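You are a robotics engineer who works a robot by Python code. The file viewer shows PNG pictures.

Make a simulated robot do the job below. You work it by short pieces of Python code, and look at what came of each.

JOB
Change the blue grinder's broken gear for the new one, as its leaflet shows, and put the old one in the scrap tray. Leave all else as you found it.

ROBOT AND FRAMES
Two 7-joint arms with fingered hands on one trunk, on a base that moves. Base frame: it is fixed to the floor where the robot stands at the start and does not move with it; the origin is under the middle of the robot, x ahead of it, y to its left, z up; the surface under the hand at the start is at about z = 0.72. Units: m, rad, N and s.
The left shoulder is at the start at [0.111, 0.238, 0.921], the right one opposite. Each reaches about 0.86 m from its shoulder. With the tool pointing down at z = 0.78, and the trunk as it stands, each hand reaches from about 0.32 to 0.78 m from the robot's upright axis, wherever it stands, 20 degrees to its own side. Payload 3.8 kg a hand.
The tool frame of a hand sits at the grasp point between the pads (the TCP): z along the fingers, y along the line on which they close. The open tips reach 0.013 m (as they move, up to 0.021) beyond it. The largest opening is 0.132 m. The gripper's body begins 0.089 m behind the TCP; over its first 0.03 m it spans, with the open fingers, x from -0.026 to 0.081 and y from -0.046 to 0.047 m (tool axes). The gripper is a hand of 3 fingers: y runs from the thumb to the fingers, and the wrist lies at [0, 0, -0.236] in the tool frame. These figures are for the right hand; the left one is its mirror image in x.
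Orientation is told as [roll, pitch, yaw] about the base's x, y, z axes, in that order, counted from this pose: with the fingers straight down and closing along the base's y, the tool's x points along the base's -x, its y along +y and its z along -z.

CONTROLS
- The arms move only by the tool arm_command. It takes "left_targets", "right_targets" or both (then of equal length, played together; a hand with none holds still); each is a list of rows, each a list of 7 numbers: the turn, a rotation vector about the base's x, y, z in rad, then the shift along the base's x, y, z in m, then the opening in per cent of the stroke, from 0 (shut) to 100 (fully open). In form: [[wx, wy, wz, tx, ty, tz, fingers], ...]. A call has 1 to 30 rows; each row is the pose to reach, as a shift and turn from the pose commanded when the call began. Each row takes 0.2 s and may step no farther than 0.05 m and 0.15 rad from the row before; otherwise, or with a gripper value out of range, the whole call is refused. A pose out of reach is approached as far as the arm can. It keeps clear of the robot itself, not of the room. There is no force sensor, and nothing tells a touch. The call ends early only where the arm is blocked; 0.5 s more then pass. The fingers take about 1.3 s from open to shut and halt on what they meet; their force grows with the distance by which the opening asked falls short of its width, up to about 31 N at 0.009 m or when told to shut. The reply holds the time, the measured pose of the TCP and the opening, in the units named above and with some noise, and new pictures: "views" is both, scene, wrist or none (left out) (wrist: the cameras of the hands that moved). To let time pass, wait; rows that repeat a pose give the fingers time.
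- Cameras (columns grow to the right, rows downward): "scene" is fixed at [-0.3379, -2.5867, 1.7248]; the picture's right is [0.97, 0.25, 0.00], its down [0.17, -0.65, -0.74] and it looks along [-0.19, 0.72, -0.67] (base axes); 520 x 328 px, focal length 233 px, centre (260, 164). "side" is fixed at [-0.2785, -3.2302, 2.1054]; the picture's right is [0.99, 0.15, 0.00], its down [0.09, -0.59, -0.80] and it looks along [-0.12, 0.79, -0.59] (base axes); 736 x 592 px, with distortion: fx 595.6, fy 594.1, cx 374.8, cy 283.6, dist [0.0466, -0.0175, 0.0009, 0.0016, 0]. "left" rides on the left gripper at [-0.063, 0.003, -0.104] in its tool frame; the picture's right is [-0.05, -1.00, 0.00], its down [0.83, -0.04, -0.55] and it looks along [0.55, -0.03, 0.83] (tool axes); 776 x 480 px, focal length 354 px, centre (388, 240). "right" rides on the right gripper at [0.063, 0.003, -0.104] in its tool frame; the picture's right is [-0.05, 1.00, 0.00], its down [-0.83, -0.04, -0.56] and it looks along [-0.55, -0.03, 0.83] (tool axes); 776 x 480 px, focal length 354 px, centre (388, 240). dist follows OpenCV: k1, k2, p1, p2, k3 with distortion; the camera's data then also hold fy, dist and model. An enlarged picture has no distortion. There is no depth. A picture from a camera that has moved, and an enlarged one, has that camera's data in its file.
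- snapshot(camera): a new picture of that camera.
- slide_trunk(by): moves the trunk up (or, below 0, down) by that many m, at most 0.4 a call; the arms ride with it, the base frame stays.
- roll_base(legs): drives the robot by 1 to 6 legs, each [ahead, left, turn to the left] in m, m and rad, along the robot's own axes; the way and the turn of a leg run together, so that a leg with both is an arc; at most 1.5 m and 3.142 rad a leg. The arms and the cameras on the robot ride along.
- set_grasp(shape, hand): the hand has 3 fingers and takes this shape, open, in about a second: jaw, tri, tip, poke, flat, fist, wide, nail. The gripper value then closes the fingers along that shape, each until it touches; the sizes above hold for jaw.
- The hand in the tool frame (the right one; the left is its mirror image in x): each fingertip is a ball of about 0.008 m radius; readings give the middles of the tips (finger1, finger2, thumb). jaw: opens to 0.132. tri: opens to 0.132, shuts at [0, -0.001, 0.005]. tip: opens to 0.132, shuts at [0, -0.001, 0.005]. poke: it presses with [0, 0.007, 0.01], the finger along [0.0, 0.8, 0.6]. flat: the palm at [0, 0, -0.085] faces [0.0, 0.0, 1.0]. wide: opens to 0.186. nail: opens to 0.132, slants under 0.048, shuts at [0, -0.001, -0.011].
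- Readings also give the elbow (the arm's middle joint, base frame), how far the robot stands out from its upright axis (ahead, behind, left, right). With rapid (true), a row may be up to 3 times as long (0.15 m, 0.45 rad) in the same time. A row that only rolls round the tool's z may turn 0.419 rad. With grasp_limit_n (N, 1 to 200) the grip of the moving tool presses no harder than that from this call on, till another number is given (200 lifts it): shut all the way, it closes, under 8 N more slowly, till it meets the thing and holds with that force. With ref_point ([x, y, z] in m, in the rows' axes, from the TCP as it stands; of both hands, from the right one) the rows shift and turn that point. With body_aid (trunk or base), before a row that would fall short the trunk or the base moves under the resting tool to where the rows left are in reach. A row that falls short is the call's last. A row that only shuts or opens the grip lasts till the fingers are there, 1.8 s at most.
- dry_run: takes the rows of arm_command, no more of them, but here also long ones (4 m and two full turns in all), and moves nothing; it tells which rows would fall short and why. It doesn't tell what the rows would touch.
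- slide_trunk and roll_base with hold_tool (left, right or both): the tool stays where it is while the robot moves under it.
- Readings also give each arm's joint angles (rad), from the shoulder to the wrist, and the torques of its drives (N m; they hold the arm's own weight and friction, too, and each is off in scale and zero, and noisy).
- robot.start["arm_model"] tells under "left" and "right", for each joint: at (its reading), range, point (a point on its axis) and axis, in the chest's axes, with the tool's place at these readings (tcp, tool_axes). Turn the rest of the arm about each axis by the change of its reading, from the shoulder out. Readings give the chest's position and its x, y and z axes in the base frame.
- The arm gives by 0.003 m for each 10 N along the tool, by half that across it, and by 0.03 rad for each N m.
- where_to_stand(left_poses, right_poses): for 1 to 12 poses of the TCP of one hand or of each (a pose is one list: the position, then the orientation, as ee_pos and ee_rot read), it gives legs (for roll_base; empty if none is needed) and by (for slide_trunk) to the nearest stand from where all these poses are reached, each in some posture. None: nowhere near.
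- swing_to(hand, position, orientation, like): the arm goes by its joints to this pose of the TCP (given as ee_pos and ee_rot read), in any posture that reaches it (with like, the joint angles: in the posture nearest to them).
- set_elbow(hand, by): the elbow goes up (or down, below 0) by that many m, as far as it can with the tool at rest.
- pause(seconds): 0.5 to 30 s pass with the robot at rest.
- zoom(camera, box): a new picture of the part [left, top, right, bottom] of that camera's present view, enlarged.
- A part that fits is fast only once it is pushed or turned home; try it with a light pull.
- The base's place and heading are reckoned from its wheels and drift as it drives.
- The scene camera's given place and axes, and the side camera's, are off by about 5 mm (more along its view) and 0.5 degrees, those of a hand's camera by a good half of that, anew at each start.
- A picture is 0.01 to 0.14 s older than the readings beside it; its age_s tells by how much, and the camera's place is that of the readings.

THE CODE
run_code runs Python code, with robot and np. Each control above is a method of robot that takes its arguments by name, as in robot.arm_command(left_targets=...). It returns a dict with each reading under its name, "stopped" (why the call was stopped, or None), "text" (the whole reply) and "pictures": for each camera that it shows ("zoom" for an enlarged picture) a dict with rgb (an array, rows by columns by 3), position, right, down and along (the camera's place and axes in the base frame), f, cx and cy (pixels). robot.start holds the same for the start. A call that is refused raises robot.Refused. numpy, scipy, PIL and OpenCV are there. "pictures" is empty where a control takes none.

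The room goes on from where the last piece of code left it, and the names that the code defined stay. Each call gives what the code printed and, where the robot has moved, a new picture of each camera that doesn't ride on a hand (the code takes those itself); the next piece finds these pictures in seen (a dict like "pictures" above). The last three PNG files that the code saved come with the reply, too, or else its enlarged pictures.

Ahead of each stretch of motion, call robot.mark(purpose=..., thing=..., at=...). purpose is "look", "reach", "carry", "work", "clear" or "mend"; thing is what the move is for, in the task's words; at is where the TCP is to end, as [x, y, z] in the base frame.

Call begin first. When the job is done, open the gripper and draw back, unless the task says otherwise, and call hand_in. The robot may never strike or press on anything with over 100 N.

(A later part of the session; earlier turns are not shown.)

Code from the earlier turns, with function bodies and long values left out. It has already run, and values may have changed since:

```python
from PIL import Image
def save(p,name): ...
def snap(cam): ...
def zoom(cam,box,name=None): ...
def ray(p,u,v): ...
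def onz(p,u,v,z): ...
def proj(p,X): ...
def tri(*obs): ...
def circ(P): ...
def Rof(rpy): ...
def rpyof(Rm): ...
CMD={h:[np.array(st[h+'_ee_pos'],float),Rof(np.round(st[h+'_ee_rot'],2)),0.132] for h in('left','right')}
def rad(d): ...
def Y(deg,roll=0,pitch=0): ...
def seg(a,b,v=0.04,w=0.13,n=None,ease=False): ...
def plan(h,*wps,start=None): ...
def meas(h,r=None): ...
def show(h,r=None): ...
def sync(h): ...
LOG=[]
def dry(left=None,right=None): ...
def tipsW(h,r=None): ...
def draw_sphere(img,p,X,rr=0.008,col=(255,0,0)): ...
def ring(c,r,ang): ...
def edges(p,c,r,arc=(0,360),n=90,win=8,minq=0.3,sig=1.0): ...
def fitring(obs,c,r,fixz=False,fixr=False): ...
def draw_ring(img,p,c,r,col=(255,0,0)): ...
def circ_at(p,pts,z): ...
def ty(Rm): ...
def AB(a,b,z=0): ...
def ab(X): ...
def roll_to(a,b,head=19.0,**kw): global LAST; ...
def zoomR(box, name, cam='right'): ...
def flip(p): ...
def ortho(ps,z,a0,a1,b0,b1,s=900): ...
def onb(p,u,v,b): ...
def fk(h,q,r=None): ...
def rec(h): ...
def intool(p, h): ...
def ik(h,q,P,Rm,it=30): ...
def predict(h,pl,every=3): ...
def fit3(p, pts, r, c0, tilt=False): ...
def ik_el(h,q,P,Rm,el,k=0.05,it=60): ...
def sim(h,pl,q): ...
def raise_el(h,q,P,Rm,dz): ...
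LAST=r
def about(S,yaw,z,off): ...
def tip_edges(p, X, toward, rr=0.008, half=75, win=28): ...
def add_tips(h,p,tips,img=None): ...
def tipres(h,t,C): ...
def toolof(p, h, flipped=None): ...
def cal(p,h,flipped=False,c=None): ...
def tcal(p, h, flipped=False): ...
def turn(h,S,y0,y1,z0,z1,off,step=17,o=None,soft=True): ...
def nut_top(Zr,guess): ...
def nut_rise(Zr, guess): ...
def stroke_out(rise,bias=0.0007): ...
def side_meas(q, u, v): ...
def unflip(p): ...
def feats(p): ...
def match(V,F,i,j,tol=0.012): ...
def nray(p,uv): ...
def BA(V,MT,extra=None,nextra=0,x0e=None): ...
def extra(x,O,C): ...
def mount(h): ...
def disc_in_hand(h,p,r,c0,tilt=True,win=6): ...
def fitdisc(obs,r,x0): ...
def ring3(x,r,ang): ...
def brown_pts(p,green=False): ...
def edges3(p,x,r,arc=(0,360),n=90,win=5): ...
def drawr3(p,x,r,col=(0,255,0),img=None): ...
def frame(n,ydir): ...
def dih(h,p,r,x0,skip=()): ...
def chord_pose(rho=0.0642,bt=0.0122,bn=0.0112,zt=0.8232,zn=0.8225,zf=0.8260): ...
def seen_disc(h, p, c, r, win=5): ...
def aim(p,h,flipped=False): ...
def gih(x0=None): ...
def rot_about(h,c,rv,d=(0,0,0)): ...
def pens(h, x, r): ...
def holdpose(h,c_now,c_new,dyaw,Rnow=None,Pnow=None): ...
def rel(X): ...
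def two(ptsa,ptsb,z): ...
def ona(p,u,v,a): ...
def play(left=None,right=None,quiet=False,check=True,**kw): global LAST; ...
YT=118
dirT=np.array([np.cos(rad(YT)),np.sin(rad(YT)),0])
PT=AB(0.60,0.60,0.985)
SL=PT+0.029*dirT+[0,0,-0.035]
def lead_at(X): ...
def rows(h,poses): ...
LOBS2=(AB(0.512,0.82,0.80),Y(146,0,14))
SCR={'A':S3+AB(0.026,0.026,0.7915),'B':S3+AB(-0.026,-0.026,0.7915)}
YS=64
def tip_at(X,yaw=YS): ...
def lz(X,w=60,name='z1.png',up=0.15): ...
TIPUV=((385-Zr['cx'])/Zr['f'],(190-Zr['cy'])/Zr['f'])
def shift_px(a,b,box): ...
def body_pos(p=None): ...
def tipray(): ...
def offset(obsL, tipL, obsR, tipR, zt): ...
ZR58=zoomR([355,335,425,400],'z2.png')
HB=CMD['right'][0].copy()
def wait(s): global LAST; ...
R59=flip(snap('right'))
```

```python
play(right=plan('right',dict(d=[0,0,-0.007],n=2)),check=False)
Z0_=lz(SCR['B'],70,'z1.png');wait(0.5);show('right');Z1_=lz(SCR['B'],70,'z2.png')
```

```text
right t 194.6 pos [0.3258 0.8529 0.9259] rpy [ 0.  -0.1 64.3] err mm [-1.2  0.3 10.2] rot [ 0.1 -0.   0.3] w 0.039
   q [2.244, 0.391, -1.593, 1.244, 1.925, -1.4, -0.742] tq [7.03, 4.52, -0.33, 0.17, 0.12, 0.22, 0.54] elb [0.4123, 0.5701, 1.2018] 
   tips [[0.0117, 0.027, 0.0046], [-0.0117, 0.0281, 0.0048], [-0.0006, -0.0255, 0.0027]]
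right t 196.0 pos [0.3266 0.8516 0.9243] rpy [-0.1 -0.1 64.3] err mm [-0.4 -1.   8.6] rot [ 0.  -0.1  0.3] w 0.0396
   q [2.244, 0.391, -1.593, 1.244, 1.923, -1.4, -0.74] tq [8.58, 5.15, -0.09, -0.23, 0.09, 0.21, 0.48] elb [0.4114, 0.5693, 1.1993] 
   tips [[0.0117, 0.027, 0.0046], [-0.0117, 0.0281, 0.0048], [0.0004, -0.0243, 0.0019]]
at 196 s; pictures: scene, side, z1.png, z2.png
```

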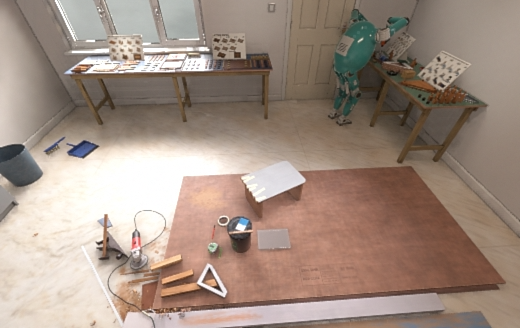

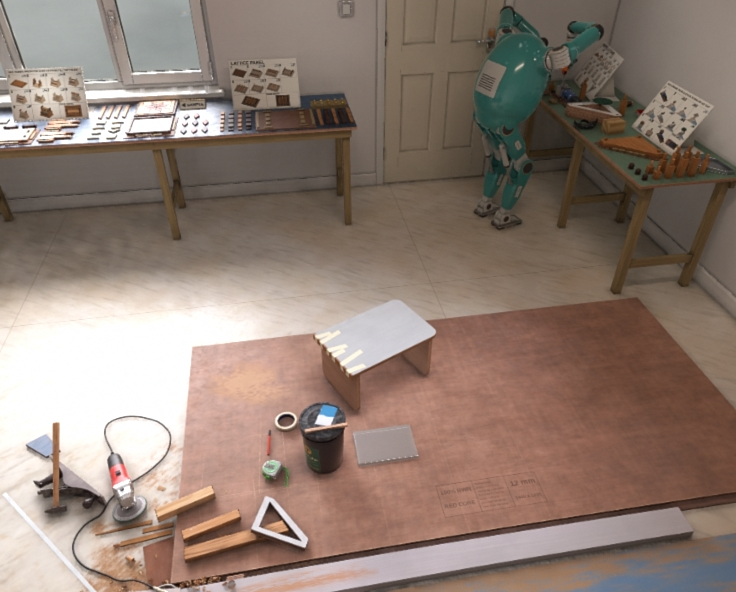

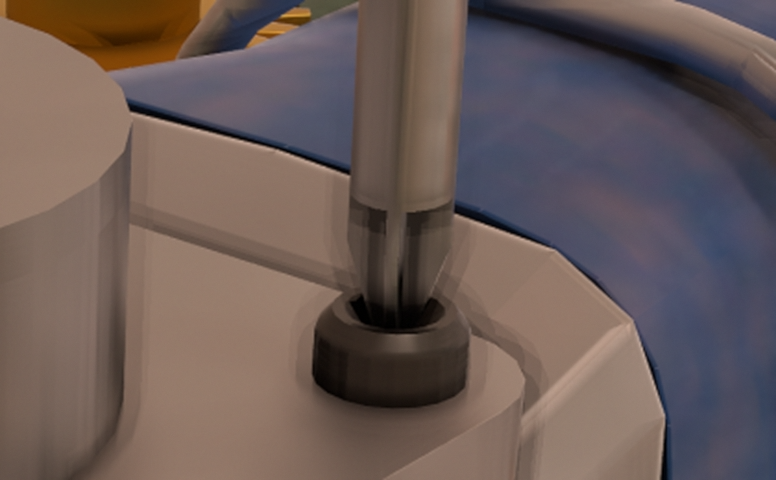

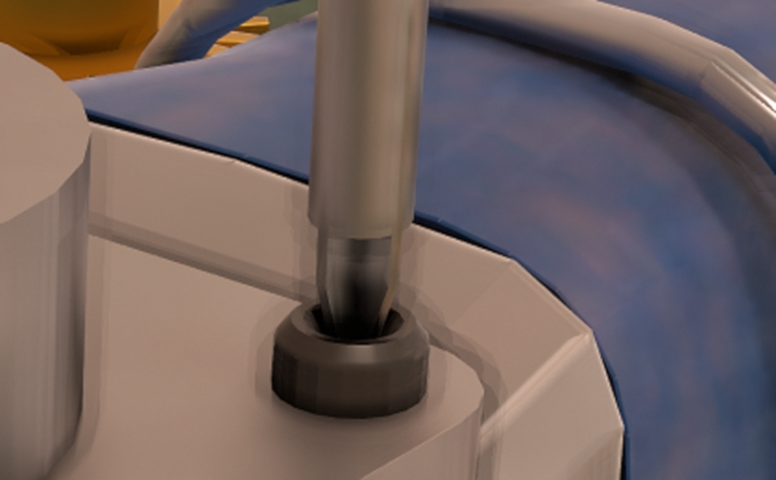

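```python
robot.mark(purpose='mend',thing='screwdriver direction (was set to tighten)',at=list(HB+[0,0,0.012]))
play(right=plan('right',dict(p=HB+[0,0,0.004],n=1),dict(p=HB+[0,0,0.014],n=1)),check=False)
Z0_=lz(SCR['B'],90,'z1.png',up=0.25);R60=flip(rec('right'));save(R60,'r.png')
```

```text
right t 197.6 pos [0.3266 0.8513 0.9466] rpy [-0.2  0.3 64.1] err mm [-0.4 -1.3  0.4] rot [-0.4 -0.   0.1] w 0.0395
   q [2.269, 0.403, -1.566, 1.236, 1.939, -1.445, -0.744] tq [20.24, 10.75, 5.7, -2.34, 0.06, -0.06, 0.19] elb [0.4085, 0.5653, 1.2095] 
   tips [[0.0117, 0.027, 0.0046], [-0.0117, 0.0281, 0.0048], [0.0004, -0.0243, 0.0019]]
at 198 s; pictures: scene, side, z1.png, r.png
```

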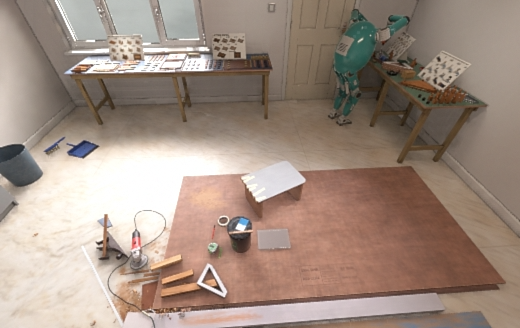

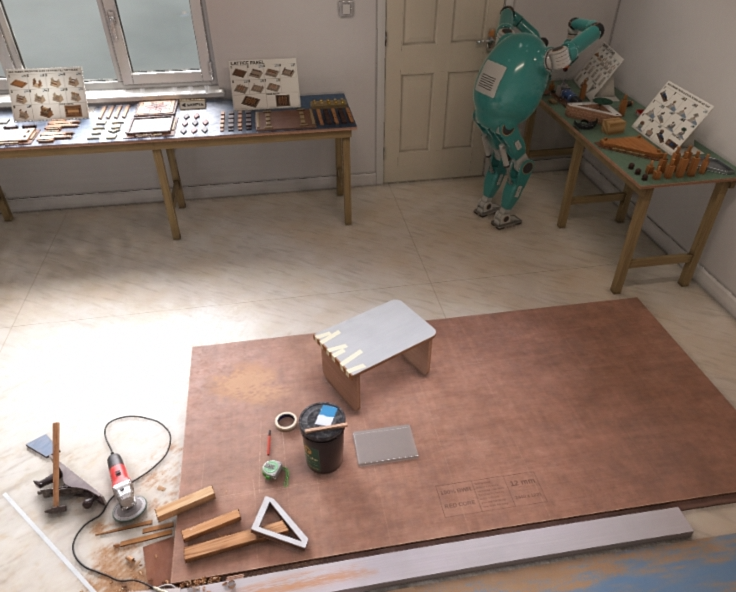

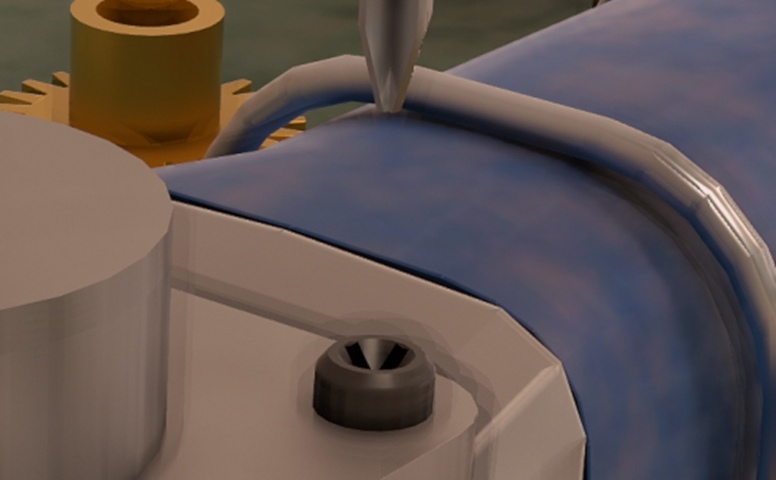

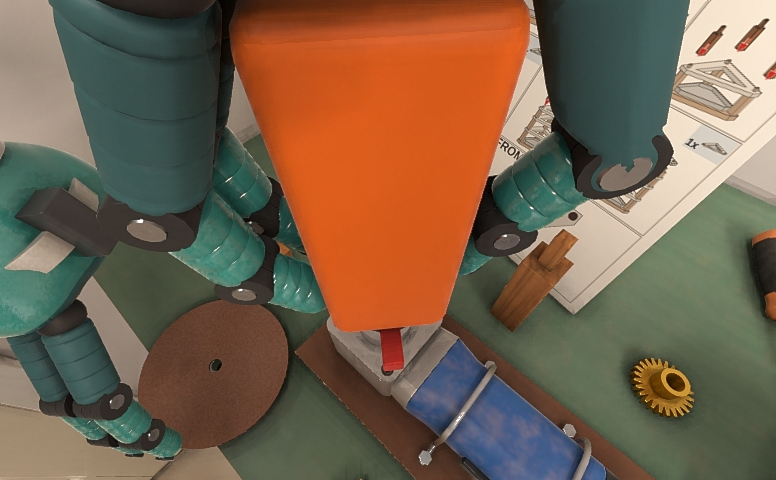

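```python
q=cal(Z0_,'left',True);o,d=ray(q,388,113);s0=onz(q,375,353,.7915);t=((s0-o)[:2]@d[:2])/(d[:2]@d[:2]);print('tip over screw',(o+t*d-s0),'expected',CMD['right'][0][2]+.0004-HB[2]+0.0014-.0005)
def toggle(yawR,zsl,front=0.0232,pitch=57):
    Rl=Y(YT,0,pitch);lead=np.array([0.0118,0.0046,0.0042]);ax=PT+Y(yawR)@np.array([0.001,0.0005,0])
    at=lambda dist: ax+dist*dirT+[0,0,-zsl]-Rl@lead
    return Rl,at(0.072),at(0.044),at(front+0.008)
Rl,P0_,P1_,P2_=toggle(YT-180,0.0325)
plr=plan('right',dict(d=AB(0,-0.015,0.035),R=Y(50),v=0.025),dict(p=PT,R=Y(YT-180),w=0.14))
pll=[CMD['left']]*5+plan('left',dict(p=AB(0.54,0.79,0.875),R=Y(142,0,22),o=0.04,v=0.025),dict(p=P0_,R=Rl,o=0.0,v=0.02,w=0.09))
o=sim('left',pll,LAST['left_joint angles']);print(o[o[:,1].argmax()].round(3),len(pll),len(plr))
robot.mark(purpose='mend',thing='screwdriver direction slider',at=list(P2_))
play(left=pll,right=plr);print(ab(np.array(LAST['left_elbow'])))
R61=rec('right');save(R61,'r.png');L61=flip(rec('left'));save(L61,'l.png');zoom('right',[320,40,460,170],'z1.png')
```

```text
tip over screw [0.0003 0.0004 0.0172] expected 0.015299999999999966
[ 0.248  0.98   1.201  0.     2.07   1.423 -1.838  1.898 -0.866  0.786  0.635] 18 16
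left t 201.7 pos [0.3376 0.8384 0.9461] rpy [  0.1  57.1 118.1] err mm [0.1 0.1 1.2] rot [-0.1 -0.  -0. ] w 0.0
   q [1.798, 1.272, -1.501, 1.669, -0.429, 0.941, 0.105] tq [17.88, 3.73, 9.42, -0.28, 0.88, -0.08, -0.02] elb [-0.0436, 1.0153, 1.1451] 
   tips [[-0.0112, 0.0073, 0.005], [0.012, 0.007, 0.0049], [0.0001, -0.0073, 0.0045]]
right t 201.7 pos [0.3723 0.762  0.9857] rpy [ -0.1   0.5 -61.6] err mm [ 0.3 -0.7  0.7] rot [0.4 0.3 0.4] w 0.0394
   q [2.531, 0.717, -1.874, 1.611, 2.192, -1.244, 1.375] tq [17.01, 8.09, 5.48, -3.72, 0.0, 0.04, 0.14] elb [0.4332, 0.4772, 1.2969] 
   tips [[0.0117, 0.027, 0.0046], [-0.0117, 0.0281, 0.0048], [0.0004, -0.0243, 0.0019]]
[0.2893 0.9742 1.1451]
at 202 s; pictures: scene, side, r.png, l.png, z1.png
```

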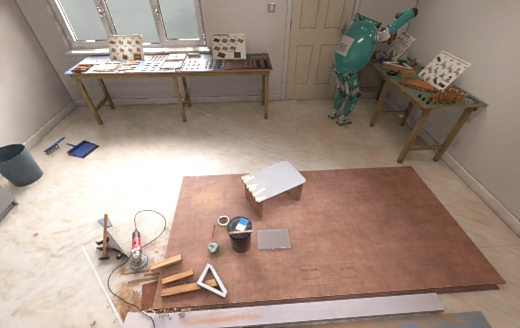

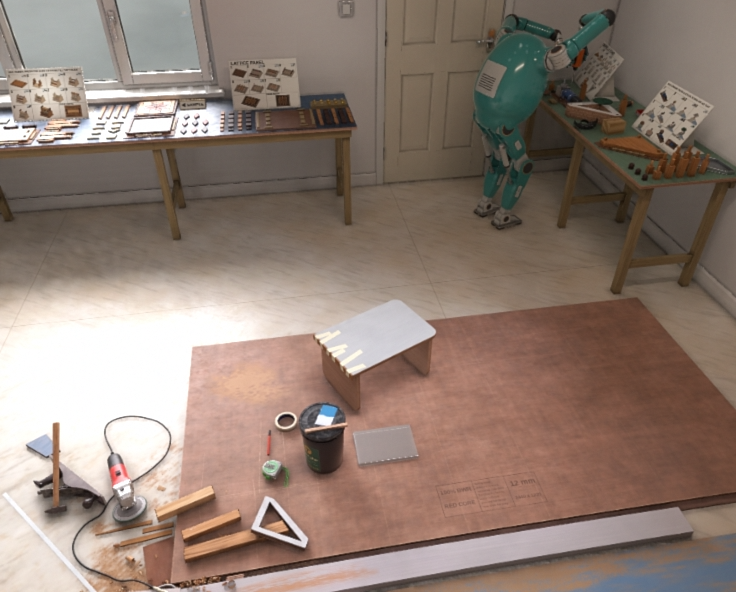

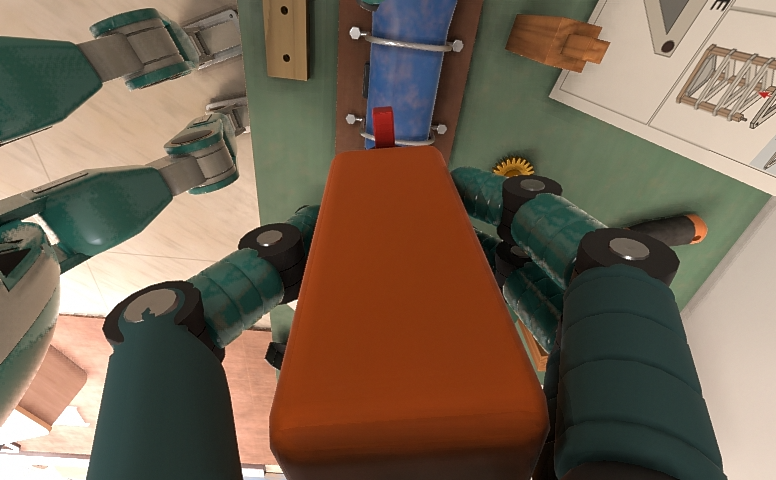

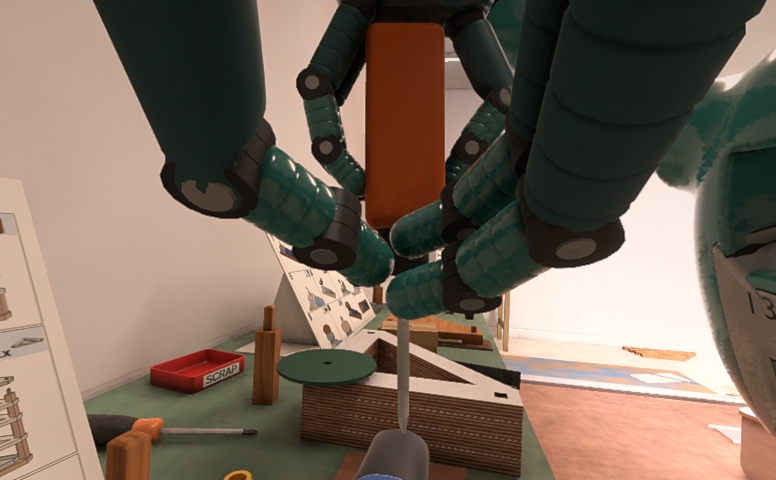

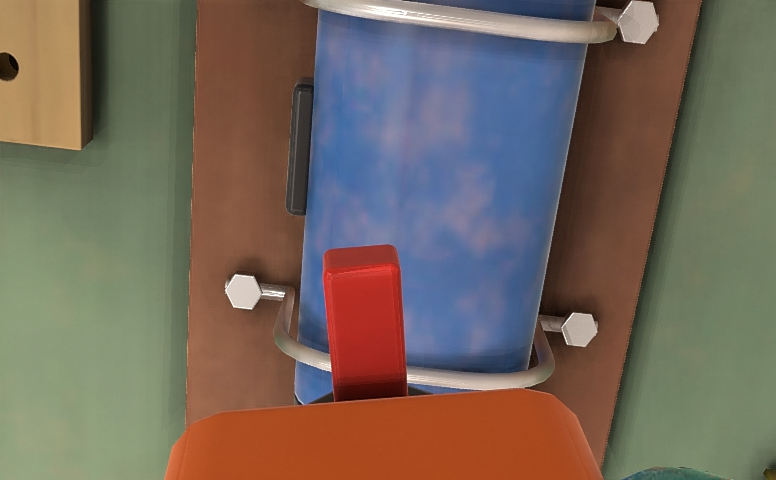

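```python
import inspect
robot.mark(purpose='work',thing='direction slider of the power screwdriver',at=list(P2_))
q0=zoomR([358,95,418,155],'z0.png')
play(left=plan('left',dict(p=P1_,n=3),dict(p=P2_,n=4)))
q1=zoomR([358,95,418,155],'z1.png')
q2=zoomR([288,45,488,205],'z2.png')
```

```text
left t 203.5 pos [0.3579 0.8032 0.9452] rpy [ -0.1  57.1 118. ] err mm [1.2 0.9 0.3] rot [-0.1 -0.1  0.1] w 0.0
   q [1.826, 1.211, -1.506, 1.714, -0.464, 0.846, 0.182] tq [18.56, 2.24, 9.36, 0.8, 0.93, -0.02, -0.01] elb [-0.0263, 1.0107, 1.1463] 
   tips [[-0.0116, 0.0037, 0.0039], [0.0117, 0.0024, 0.0034], [-0.0003, -0.0043, 0.0035]]
at 204 s; pictures: scene, side, z0.png, z1.png, z2.png
```

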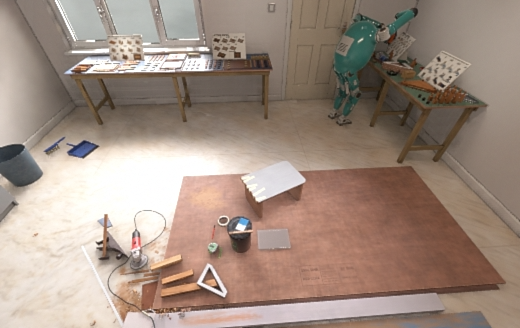

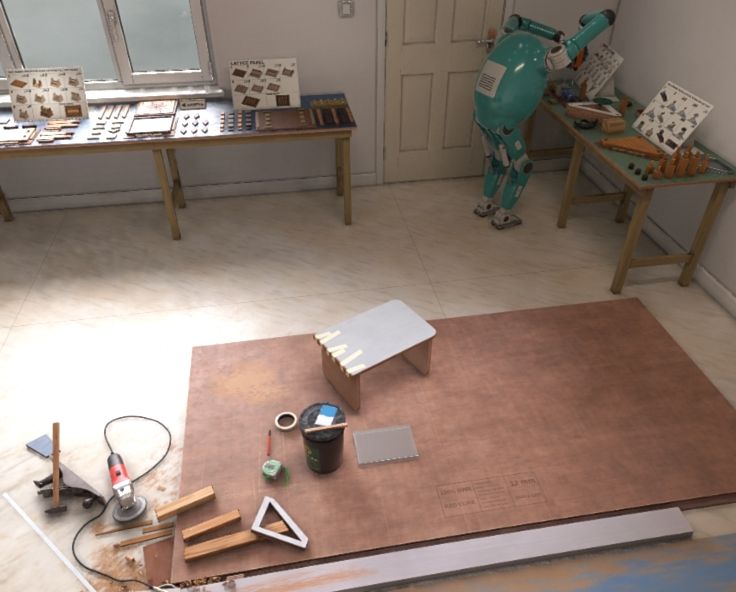

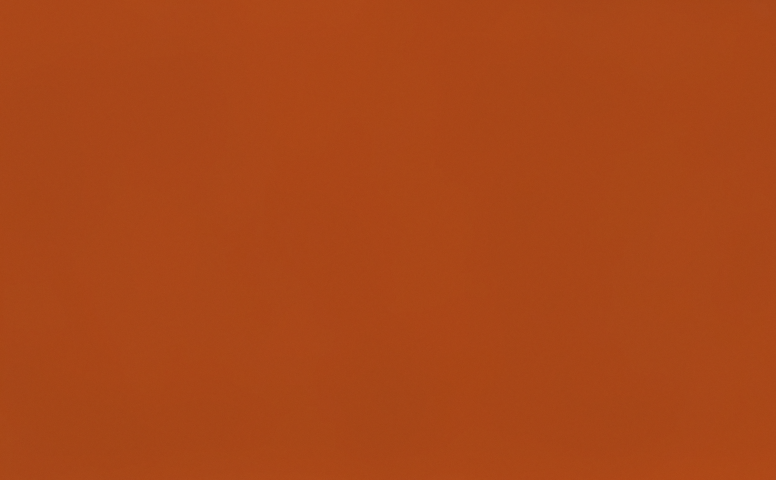

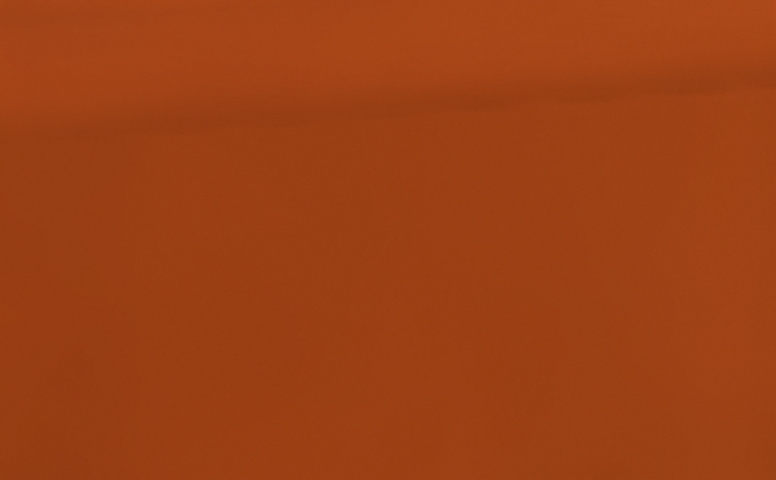

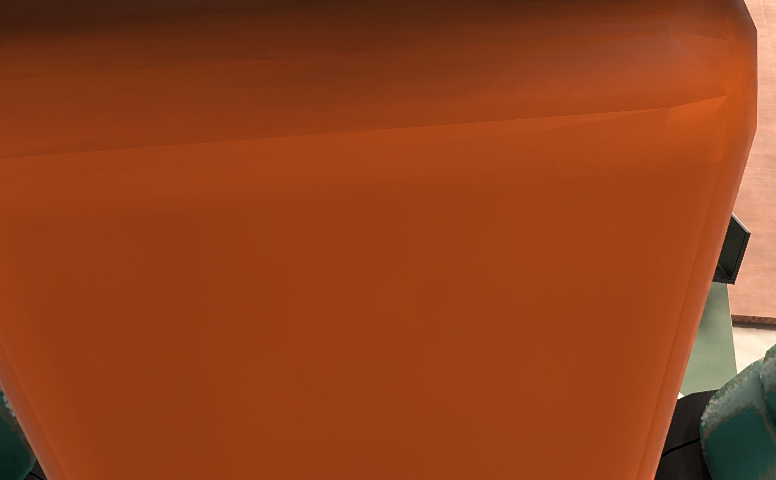

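```python
p=zoom('right',[358,95,418,155]);Image.fromarray(p['rgb']).save('z0.png')
Image.fromarray(snap('right')['rgb']).save('z1.png')
Image.fromarray(snap('left')['rgb'][::-1,::-1]).save('z2.png')
```

```text
at 204 s; pictures: z0.png, z1.png, z2.png
```

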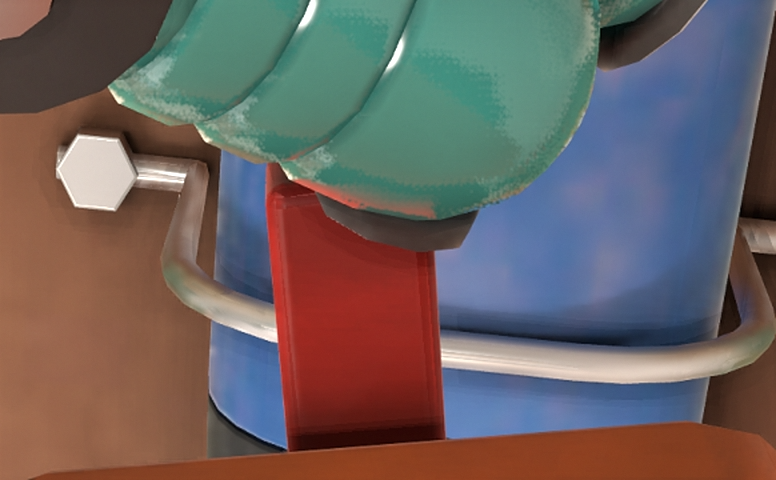

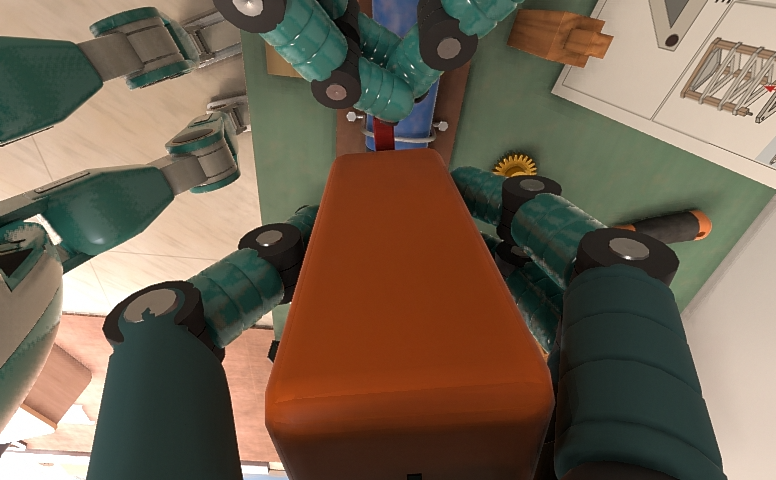

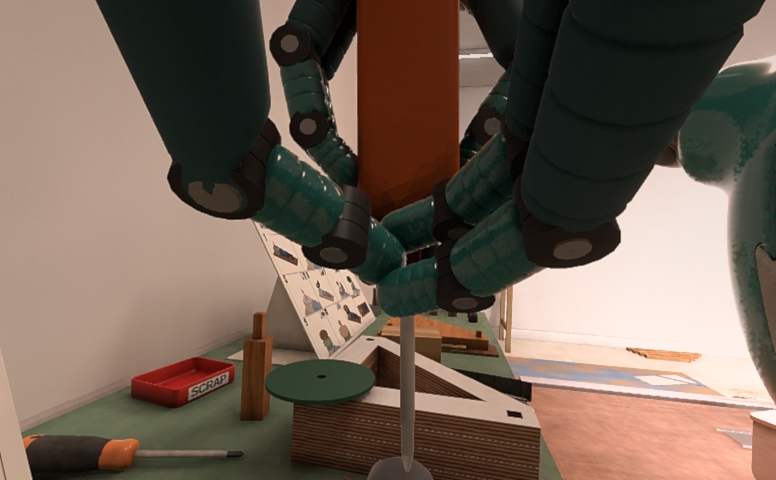

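```python
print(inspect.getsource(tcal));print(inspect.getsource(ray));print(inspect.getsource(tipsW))
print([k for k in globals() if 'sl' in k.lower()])
pt=tcal(p,'right')
for uv in[(290,195),(360,200),(290,450),(440,438),(275,165)]:
    o,d=ray(pt,*uv);print(uv,[np.round(o+d*(z-o[2])/d[2],4) for z in(0.030,0.036,0.042)])
PR,RR=meas('right');print(PR)
for t in tipsW('left'): print(np.round(RR.T@(np.array(t)-PR),4))
```

```text
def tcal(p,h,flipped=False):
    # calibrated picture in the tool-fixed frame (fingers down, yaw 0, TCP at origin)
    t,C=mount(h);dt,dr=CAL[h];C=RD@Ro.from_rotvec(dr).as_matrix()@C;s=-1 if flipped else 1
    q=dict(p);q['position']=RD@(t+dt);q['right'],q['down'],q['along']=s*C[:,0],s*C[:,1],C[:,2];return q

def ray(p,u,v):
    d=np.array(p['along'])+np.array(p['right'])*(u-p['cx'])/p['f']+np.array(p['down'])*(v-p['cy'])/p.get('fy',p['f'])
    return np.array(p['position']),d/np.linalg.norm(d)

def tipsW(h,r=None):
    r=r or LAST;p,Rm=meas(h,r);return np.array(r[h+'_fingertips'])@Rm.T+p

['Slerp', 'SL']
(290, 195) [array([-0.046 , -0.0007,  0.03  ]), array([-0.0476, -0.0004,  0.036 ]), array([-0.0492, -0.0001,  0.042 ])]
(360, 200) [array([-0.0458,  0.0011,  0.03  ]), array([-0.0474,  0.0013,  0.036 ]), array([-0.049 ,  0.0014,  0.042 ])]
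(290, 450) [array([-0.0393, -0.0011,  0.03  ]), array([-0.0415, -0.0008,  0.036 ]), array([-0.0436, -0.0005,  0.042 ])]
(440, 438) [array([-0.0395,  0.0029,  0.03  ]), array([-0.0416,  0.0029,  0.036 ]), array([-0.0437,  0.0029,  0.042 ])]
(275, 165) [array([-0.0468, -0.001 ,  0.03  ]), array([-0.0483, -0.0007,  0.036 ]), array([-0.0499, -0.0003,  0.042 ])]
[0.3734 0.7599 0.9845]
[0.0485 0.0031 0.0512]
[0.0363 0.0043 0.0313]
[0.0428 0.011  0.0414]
at 204 s; pictures: none, as the robot has not moved
```

```python
print(SL)
for uv in[(290,195),(360,200),(290,450),(440,438),(275,165)]:
    o,d=ray(pt,*uv);print(uv,[np.round(o+d*(z-o[2])/d[2],4) for z in(-0.030,-0.036,-0.042)])
print(np.round(RR.T@(P2_+Rl@np.array([0.0118,0.0046,0.0042])-PR),4))
q=zoomR([338,200,478,320],'z2.png','left')
```

```text
[0.3584 0.7883 0.95  ]
(290, 195) [array([-0.0301, -0.0035, -0.03  ]), array([-0.0285, -0.0038, -0.036 ]), array([-0.0269, -0.0041, -0.042 ])]
(360, 200) [array([-0.0297, -0.0003, -0.03  ]), array([-0.0281, -0.0004, -0.036 ]), array([-0.0265, -0.0006, -0.042 ])]
(290, 450) [array([-0.018 , -0.0044, -0.03  ]), array([-0.0158, -0.0047, -0.036 ]), array([-0.0137, -0.005 , -0.042 ])]
(440, 438) [array([-0.0182,  0.0029, -0.03  ]), array([-0.0161,  0.0029, -0.036 ]), array([-0.0139,  0.0029, -0.042 ])]
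(275, 165) [array([-0.0315, -0.0041, -0.03  ]), array([-0.03  , -0.0044, -0.036 ]), array([-0.0284, -0.0047, -0.042 ])]
[0.0353 0.0006 0.032 ]
at 204 s; pictures: z2.png
```

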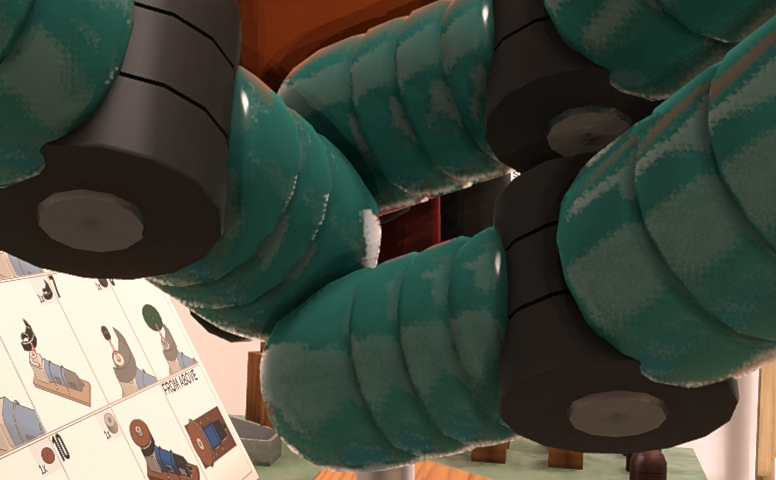

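```python
for r in LOG[-9:]:
    PR_,RR_=meas('right',r);PL_,RL_=meas('left',r)
    print(r['time'] if 'time' in r else '',np.round(PR_,4),np.round(np.degrees(r['right_ee_rot']),2),np.round(r['right_joint_torques'],2) if 'right_joint_torques' in r else list(r.keys()),[np.round(RR_.T@(t-PR_),4) for t in tipsW('left',r)][1])
```

```text
182.2 [0.3719 0.7616 0.9847] [ -0.23   0.4  118.03] ['stopped', 'text', 'time', 'left_ee_pos', 'left_ee_rot', 'left_width', 'left_shape', 'left_fingertips', 'left_joint angles', 'left_joint torques', 'left_elbow', 'right_ee_pos', 'right_ee_rot', 'right_width', 'right_shape', 'right_fingertips', 'right_joint angles', 'right_joint torques', 'right_elbow', "left joints allow a turn about the tool's z of", 'trunk travel left (down, up)', 'robot x, y, heading', 'stands out', 'chest position', 'chest axes'] [-0.033  -0.0038  0.0329]
186.0 [0.328  0.8495 0.9404] [-0.06  0.46 64.34] ['stopped', 'text', 'time', 'left_ee_pos', 'left_ee_rot', 'left_width', 'left_shape', 'left_fingertips', 'left_joint angles', 'left_joint torques', 'left_elbow', 'right_ee_pos', 'right_ee_rot', 'right_width', 'right_shape', 'right_fingertips', 'right_joint angles', 'right_joint torques', 'right_elbow', "left joints allow a turn about the tool's z of", "right joints allow a turn about the tool's z of", 'trunk travel left (down, up)', 'robot x, y, heading', 'stands out', 'chest position', 'chest axes'] [0.0391 0.1387 0.1421]
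186.9 [0.3282 0.8506 0.9327] [-0.11  0.46 64.34] ['stopped', 'text', 'time', 'left_ee_pos', 'left_ee_rot', 'left_width', 'left_shape', 'left_fingertips', 'left_joint angles', 'left_joint torques', 'left_elbow', 'right_ee_pos', 'right_ee_rot', 'right_width', 'right_shape', 'right_fingertips', 'right_joint angles', 'right_joint torques', 'right_elbow', "right joints allow a turn about the tool's z of", 'trunk travel left (down, up)', 'robot x, y, heading', 'stands out', 'chest position', 'chest axes'] [0.0402 0.1386 0.1343]
188.0 [0.3265 0.852  0.9293] [ 0.    0.34 64.11] ['stopped', 'text', 'time', 'left_ee_pos', 'left_ee_rot', 'left_width', 'left_shape', 'left_fingertips', 'left_joint angles', 'left_joint torques', 'left_elbow', 'right_ee_pos', 'right_ee_rot', 'right_width', 'right_shape', 'right_fingertips', 'right_joint angles', 'right_joint torques', 'right_elbow', "right joints allow a turn about the tool's z of", 'trunk travel left (down, up)', 'robot x, y, heading', 'stands out', 'chest position', 'chest axes'] [0.0415 0.1353 0.1307]
190.1 [0.326  0.8521 0.9269] [-0.11  0.06 64.17] ['stopped', 'text', 'time', 'left_ee_pos', 'left_ee_rot', 'left_width', 'left_shape', 'left_fingertips', 'left_joint angles', 'left_joint torques', 'left_elbow', 'right_ee_pos', 'right_ee_rot', 'right_width', 'right_shape', 'right_fingertips', 'right_joint angles', 'right_joint torques', 'right_elbow', "right joints allow a turn about the tool's z of", 'trunk travel left (down, up)', 'robot x, y, heading', 'stands out', 'chest position', 'chest axes'] [0.0422 0.135  0.1275]
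194.6 [0.3258 0.8529 0.9259] [ 0.   -0.06 64.29] ['stopped', 'text', 'time', 'left_ee_pos', 'left_ee_rot', 'left_width', 'left_shape', 'left_fingertips', 'left_joint angles', 'left_joint torques', 'left_elbow', 'right_ee_pos', 'right_ee_rot', 'right_width', 'right_shape', 'right_fingertips', 'right_joint angles', 'right_joint torques', 'right_elbow', "right joints allow a turn about the tool's z of", 'trunk travel left (down, up)', 'robot x, y, heading', 'stands out', 'chest position', 'chest axes'] [0.0436 0.1347 0.1263]
197.6 [0.3266 0.8513 0.9466] [-0.17  0.34 64.11] ['stopped', 'text', 'time', 'left_ee_pos', 'left_ee_rot', 'left_width', 'left_shape', 'left_fingertips', 'left_joint angles', 'left_joint torques', 'left_elbow', 'right_ee_pos', 'right_ee_rot', 'right_width', 'right_shape', 'right_fingertips', 'right_joint angles', 'right_joint torques', 'right_elbow', "right joints allow a turn about the tool's z of", 'trunk travel left (down, up)', 'robot x, y, heading', 'stands out', 'chest position', 'chest axes'] [0.04   0.1367 0.1466]
201.7 [0.3723 0.762  0.9857] [ -0.06   0.52 -61.59] ['stopped', 'text', 'time', 'left_ee_pos', 'left_ee_rot', 'left_width', 'left_shape', 'left_fingertips', 'left_joint angles', 'left_joint torques', 'left_elbow', 'right_ee_pos', 'right_ee_rot', 'right_width', 'right_shape', 'right_fingertips', 'right_joint angles', 'right_joint torques', 'right_elbow', "left joints allow a turn about the tool's z of", "right joints allow a turn about the tool's z of", 'trunk travel left (down, up)', 'robot x, y, heading', 'stands out', 'chest position', 'chest axes'] [ 0.0728 -0.0012  0.0328]
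203.5 [0.3734 0.7599 0.9845] [ -0.23   0.   -62.11] ['stopped', 'text', 'time', 'left_ee_pos', 'left_ee_rot', 'left_width', 'left_shape', 'left_fingertips', 'left_joint angles', 'left_joint torques', 'left_elbow', 'right_ee_pos', 'right_ee_rot', 'right_width', 'right_shape', 'right_fingertips', 'right_joint angles', 'right_joint torques', 'right_elbow', "left joints allow a turn about the tool's z of", 'trunk travel left (down, up)', 'robot x, y, heading', 'stands out', 'chest position', 'chest axes'] [0.0363 0.0043 0.0313]
at 204 s; pictures: none, as the robot has not moved
```

```python
for r in LOG[-11:-8]+LOG[-2:]:
    PR_,RR_=meas('right',r)
    print(r['time'],np.round(PR_,4),np.round(r['right_joint angles'],3),np.round(r['right_joint torques'],2),'\n    L',np.round(r['left_ee_pos'],4),np.round(r['left_joint torques'],2),np.round(r['right_width'],4),np.round(r['right_fingertips'],4).tolist())
print(TIPUV,tipray()[1:])
```

```text
175.3 [0.5789 0.3129 0.9498] [ 2.18   2.122 -1.765  2.033  1.798 -1.524  0.546] [ 4.56  1.16  6.76 -1.77  0.1  -0.01  0.17] 
    L [0.2116 0.9358 0.8007] [15.26  1.33  7.31  0.01  0.   -0.19 -0.02] 0.0377 [[0.0121, 0.0267, 0.0052], [-0.0116, 0.0271, 0.0052], [0.0001, -0.0257, 0.0027]]
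180.3 [0.3717 0.7619 0.9848] [ 2.224  0.73  -1.447  1.607  1.892 -1.529 -1.614] [17.7   8.63  5.86 -1.76 -0.09  0.16  0.18] 
    L [0.3421 0.8367 0.9427] [18.28  4.02  9.36 -0.14  0.73 -0.18 -0.02] 0.0377 [[0.0121, 0.0267, 0.0052], [-0.0116, 0.0271, 0.0052], [0.0001, -0.0257, 0.0027]]
182.2 [0.3719 0.7616 0.9847] [ 2.224  0.731 -1.447  1.609  1.892 -1.529 -1.611] [17.89  7.81  6.87 -1.54 -0.04  0.15  0.23] 
    L [0.359  0.8037 0.9448] [19.61  3.36  8.92 -0.07  0.58 -0.24  0.03] 0.0378 [[0.0123, 0.0257, 0.0049], [-0.0119, 0.0255, 0.0051], [0.0001, -0.0257, 0.0027]]
201.7 [0.3723 0.762  0.9857] [ 2.531  0.717 -1.874  1.611  2.192 -1.244  1.375] [17.01  8.09  5.48 -3.72  0.    0.04  0.14] 
    L [0.3376 0.8384 0.9461] [17.88  3.73  9.42 -0.28  0.88 -0.08 -0.02] 0.0394 [[0.0117, 0.027, 0.0046], [-0.0117, 0.0281, 0.0048], [0.0004, -0.0243, 0.0019]]
203.5 [0.3734 0.7599 0.9845] [ 2.531  0.716 -1.878  1.609  2.194 -1.248  1.382] [17.99  7.2   6.14 -4.26 -0.01  0.8   0.11] 
    L [0.3579 0.8032 0.9452] [18.56  2.24  9.36  0.8   0.93 -0.02 -0.01] 0.0394 [[0.0117, 0.027, 0.0046], [-0.0117, 0.0281, 0.0048], [0.0004, -0.0243, 0.0019]]
(-0.001060370422734342, -0.34285310335077057) (387.62505301852116, 118.76714265516752)
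at 204 s; pictures: none, as the robot has not moved
```

```python
P3_=P2_-0.0045*dirT
robot.mark(purpose='work',thing='direction slider of the power screwdriver',at=list(P3_))
play(left=plan('left',dict(p=P3_,n=2)))
r=LAST;PR_,RR_=meas('right');print(np.round(PR_,4),np.round(r['right_joint torques'],2),[np.round(RR_.T@(t-PR_),4) for t in tipsW('left',r)][1])
p=zoom('right',[358,95,418,155]);Image.fromarray(p['rgb']).save('z0.png')
```

```text
left t 204.2 pos [0.3596 0.7981 0.9444] rpy [  0.1  57.2 118.1] err mm [ 0.8 -0.2 -0.5] rot [-0.2 -0.  -0. ] w 0.0
   q [1.827, 1.201, -1.508, 1.719, -0.468, 0.836, 0.19] tq [18.79, 3.34, 8.81, 0.51, 0.73, 0.02, -0.02] elb [-0.0196, 1.0107, 1.144] 
   tips [[-0.0116, 0.0037, 0.0039], [0.0121, 0.0026, 0.0043], [-0.0003, -0.0043, 0.0035]]
[0.3721 0.762  0.9856] [17.9   8.43  5.41 -3.57 -0.11  0.49  0.2 ] [0.0274 0.0033 0.0335]
at 204 s; pictures: scene, side, z0.png
```

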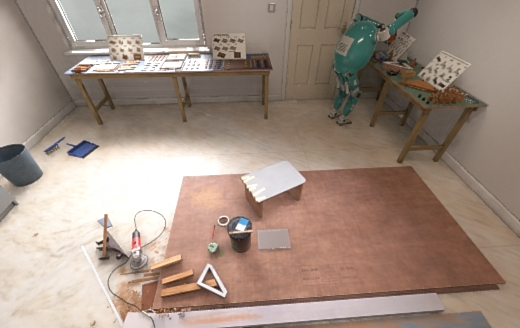

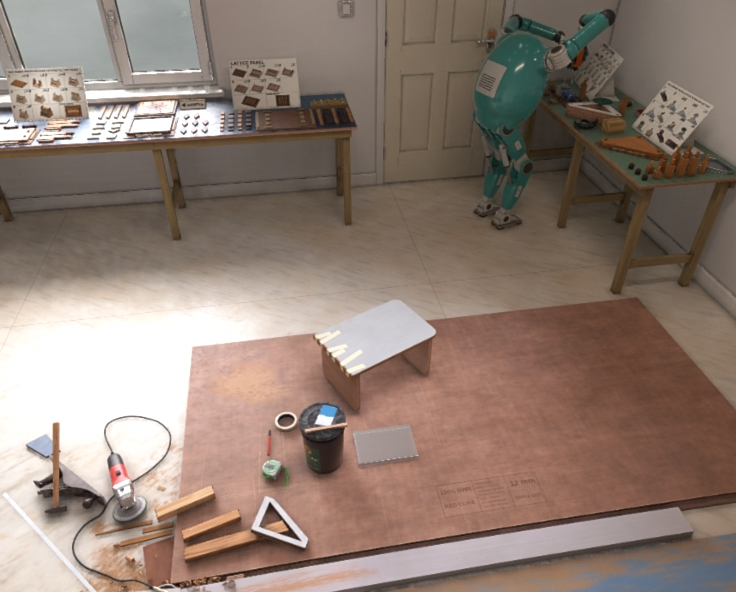

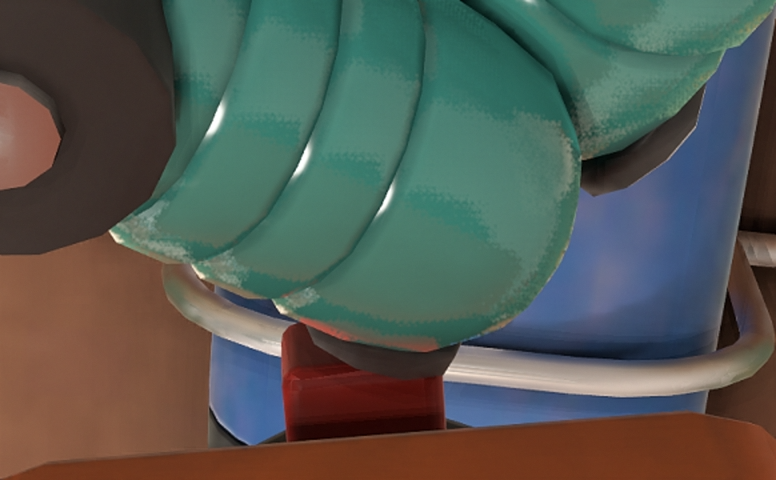

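```python
TIP=np.array([0.0017,-0.0003,0.135])
tg=tip_at(np.r_[SCR['B'][:2],0.7915+0.008])
Lp=plan('left',dict(d=0.04*dirT,v=0.02),dict(p=AB(0.535,0.80,0.88),R=Y(140,0,24),o=0.12,v=0.03,w=0.11),dict(p=LOBS2[0],R=LOBS2[1],o=0.132,v=0.022))
Rp=[CMD['right']]*4+plan('right',dict(p=PT+[0,0,-0.002],R=Y(0),w=0.3),dict(p=tg+[0,0,0.02],R=Y(YS),v=0.02,w=0.25),dict(p=tg,v=0.012))
print(len(Lp),len(Rp))
for i in range(max(len(Lp),len(Rp))):
    l=Lp[min(i,len(Lp)-1)];r_=Rp[min(i,len(Rp)-1)]
    print(i,np.round(ab(l[0]),3),np.round(ab(r_[0]),3),round(np.linalg.norm(l[0][:2]-r_[0][:2]),3))
```

```text
13 16
0 [0.596 0.658 0.945] [0.6   0.6   0.985] 0.058
1 [0.593 0.677 0.945] [0.6   0.6   0.985] 0.078
2 [0.585 0.695 0.936] [0.6   0.6   0.985] 0.096
3 [0.576 0.712 0.926] [0.6   0.6   0.985] 0.115
4 [0.568 0.73  0.917] [0.6   0.6   0.984] 0.134
5 [0.56  0.747 0.908] [0.6   0.6   0.984] 0.153
6 [0.552 0.765 0.899] [0.6   0.6   0.984] 0.172
7 [0.543 0.782 0.889] [0.6   0.6   0.983] 0.191
8 [0.535 0.8   0.88 ] [0.598 0.616 0.978] 0.194
9 [0.529 0.805 0.86 ] [0.595 0.633 0.974] 0.185
10 [0.524 0.81  0.84 ] [0.593 0.649 0.969] 0.175
11 [0.518 0.815 0.82 ] [0.591 0.665 0.964] 0.167
12 [0.512 0.82  0.8  ] [0.588 0.682 0.959] 0.158
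13 [0.512 0.82  0.8  ] [0.586 0.698 0.954] 0.143
14 [0.512 0.82  0.8  ] [0.586 0.698 0.944] 0.143
15 [0.512 0.82  0.8  ] [0.586 0.698 0.934] 0.143
at 204 s; pictures: none, as the robot has not moved
```

```python
Rp=[CMD['right']]*3+plan('right',dict(R=Y(5),w=0.4),dict(p=tg+[0,0,0.015],R=Y(YS),v=0.02,w=0.14),dict(p=tg,v=0.008))
robot.mark(purpose='reach',thing='cover screw B with the power screwdriver',at=list(tg))
play(left=Lp,right=Rp)
XB=np.r_[SCR['B'][:2],0.7915]
qL=lz(XB,60,'z1.png')
pR=zoom('right',[358,95,418,155]);Image.fromarray(pR['rgb']).save('z2.png')
```

```text
left t 207.8 pos [0.217  0.9414 0.8013] rpy [  0.2  14.  146. ] err mm [-0.1 -0.6  1.3] rot [-0.1  0.1 -0.1] w 0.1307
   q [2.061, 1.391, -2.039, 1.984, -1.386, 0.752, 1.159] tq [15.39, 1.59, 7.38, -0.17, 0.12, -0.15, -0.05] elb [-0.0788, 1.0073, 1.1925] 
   tips [[-0.0121, 0.0735, 0.0047], [0.0116, 0.0741, 0.0052], [0.0, -0.0756, 0.0039]]
right t 207.8 pos [0.3272 0.8506 0.9353] rpy [ 0.2  0.1 64.1] err mm [ 0.1 -0.   0.8] rot [0.  0.2 0.1] w 0.0393
   q [2.26, 0.407, -1.592, 1.255, 1.941, -1.408, -0.74] tq [18.16, 9.45, 5.32, -2.22, 0.02, 0.11, 0.18] elb [0.4133, 0.5645, 1.2058] 
   tips [[0.0117, 0.027, 0.0046], [-0.0117, 0.0281, 0.0048], [0.0004, -0.0243, 0.0019]]
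at 208 s; pictures: scene, side, z1.png, z2.png
```

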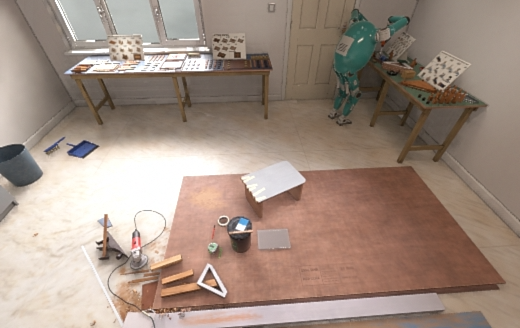

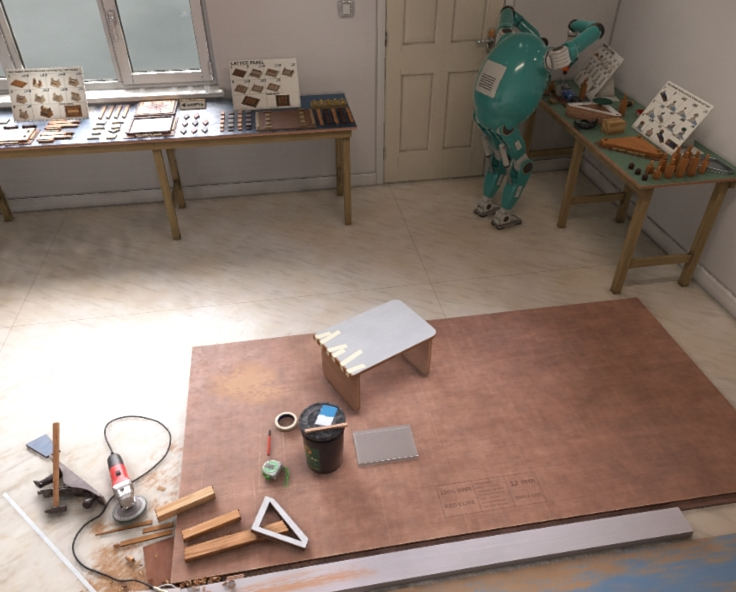

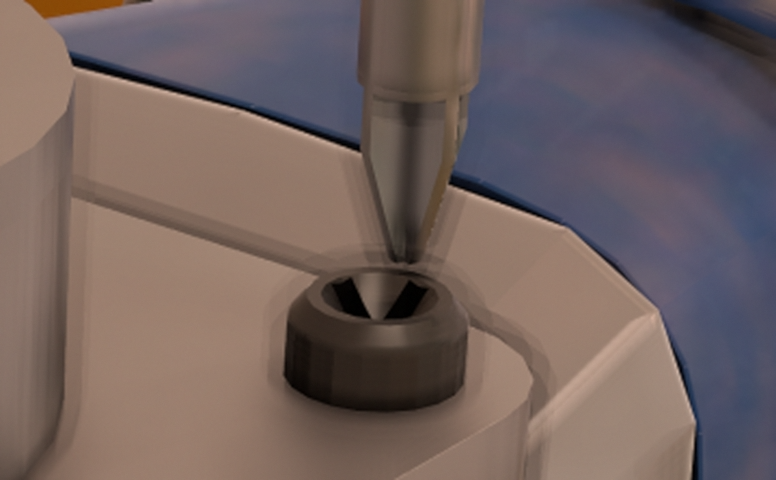

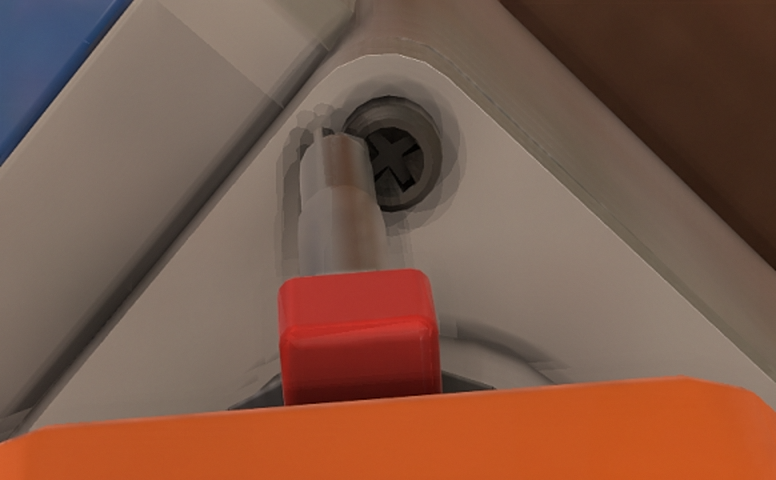

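```python
cL=cal(qL,'left',True);cR=cal(pR,'right')
Xt,e=tri((cL,403,262),(cR,333,135));print('tip',np.round(Xt,4),e)
Xs,e=tri((cL,379,295),(cR,391,158));print('screw',np.round(Xs,4),e,np.round(SCR['B'],4))
PR_,RR_=meas('right');print('tip tool',np.round(RR_.T@(Xt-PR_),4),'aim',np.round(CMD['right'][1].T@(Xt-CMD['right'][0]),4))
full=cal(flip(snap('left')),'left',True);Image.fromarray(full['rgb']).save('z0.png')
c=proj(full,Xt);print(c)
qS=zoomR([c[0]-130,max(0,c[1]-150),c[0]+130,max(0,c[1]-150)+161],'z1.png','left')
```

```text
tip [0.3288 0.8465 0.7927] [0.0001, 0.0001]
screw [0.3254 0.8505 0.793 ] [0.0001, 0.0001] [0.3266 0.849  0.7915]
tip tool [ 0.0028 -0.0036  0.1426] aim [ 0.0029 -0.0034  0.1418]
[425.0857 106.6378]
at 208 s; pictures: z0.png, z1.png
```

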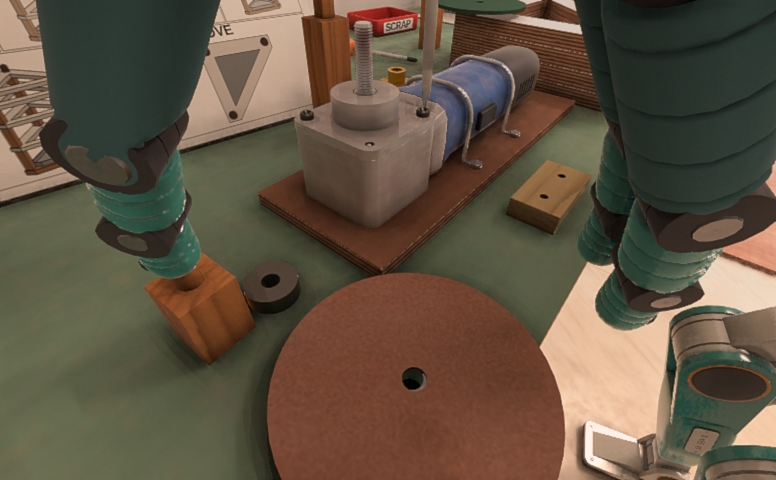

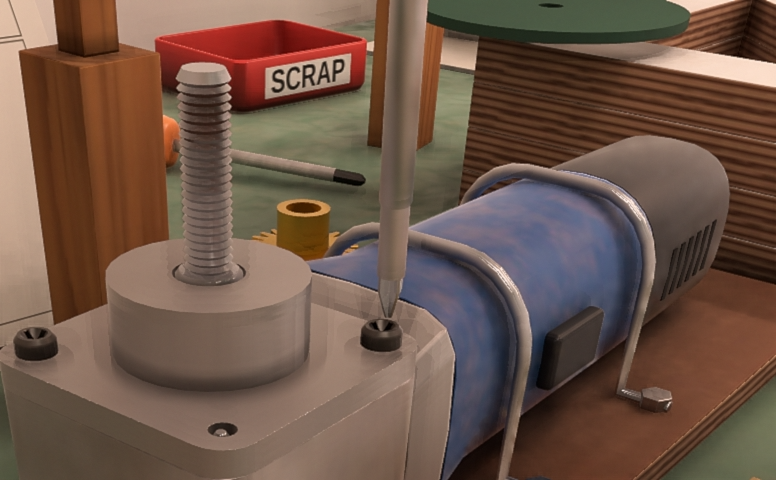

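```python
Image.fromarray(snap('right')['rgb']).save('z1.png')
print(robot.start['text'][:0])
print([ (r['time'],r['right_width']) for r in LOG[-14:]])
```

```text
[(173.5, 0.0377), (175.3, 0.0377), (180.3, 0.0377), (182.2, 0.0378), (186.0, 0.0377), (186.9, 0.0377), (188.0, 0.0378), (190.1, 0.0378), (194.6, 0.039), (197.6, 0.0395), (201.7, 0.0394), (203.5, 0.0394), (204.2, 0.0393), (207.8, 0.0393)]
at 208 s; pictures: z1.png
```

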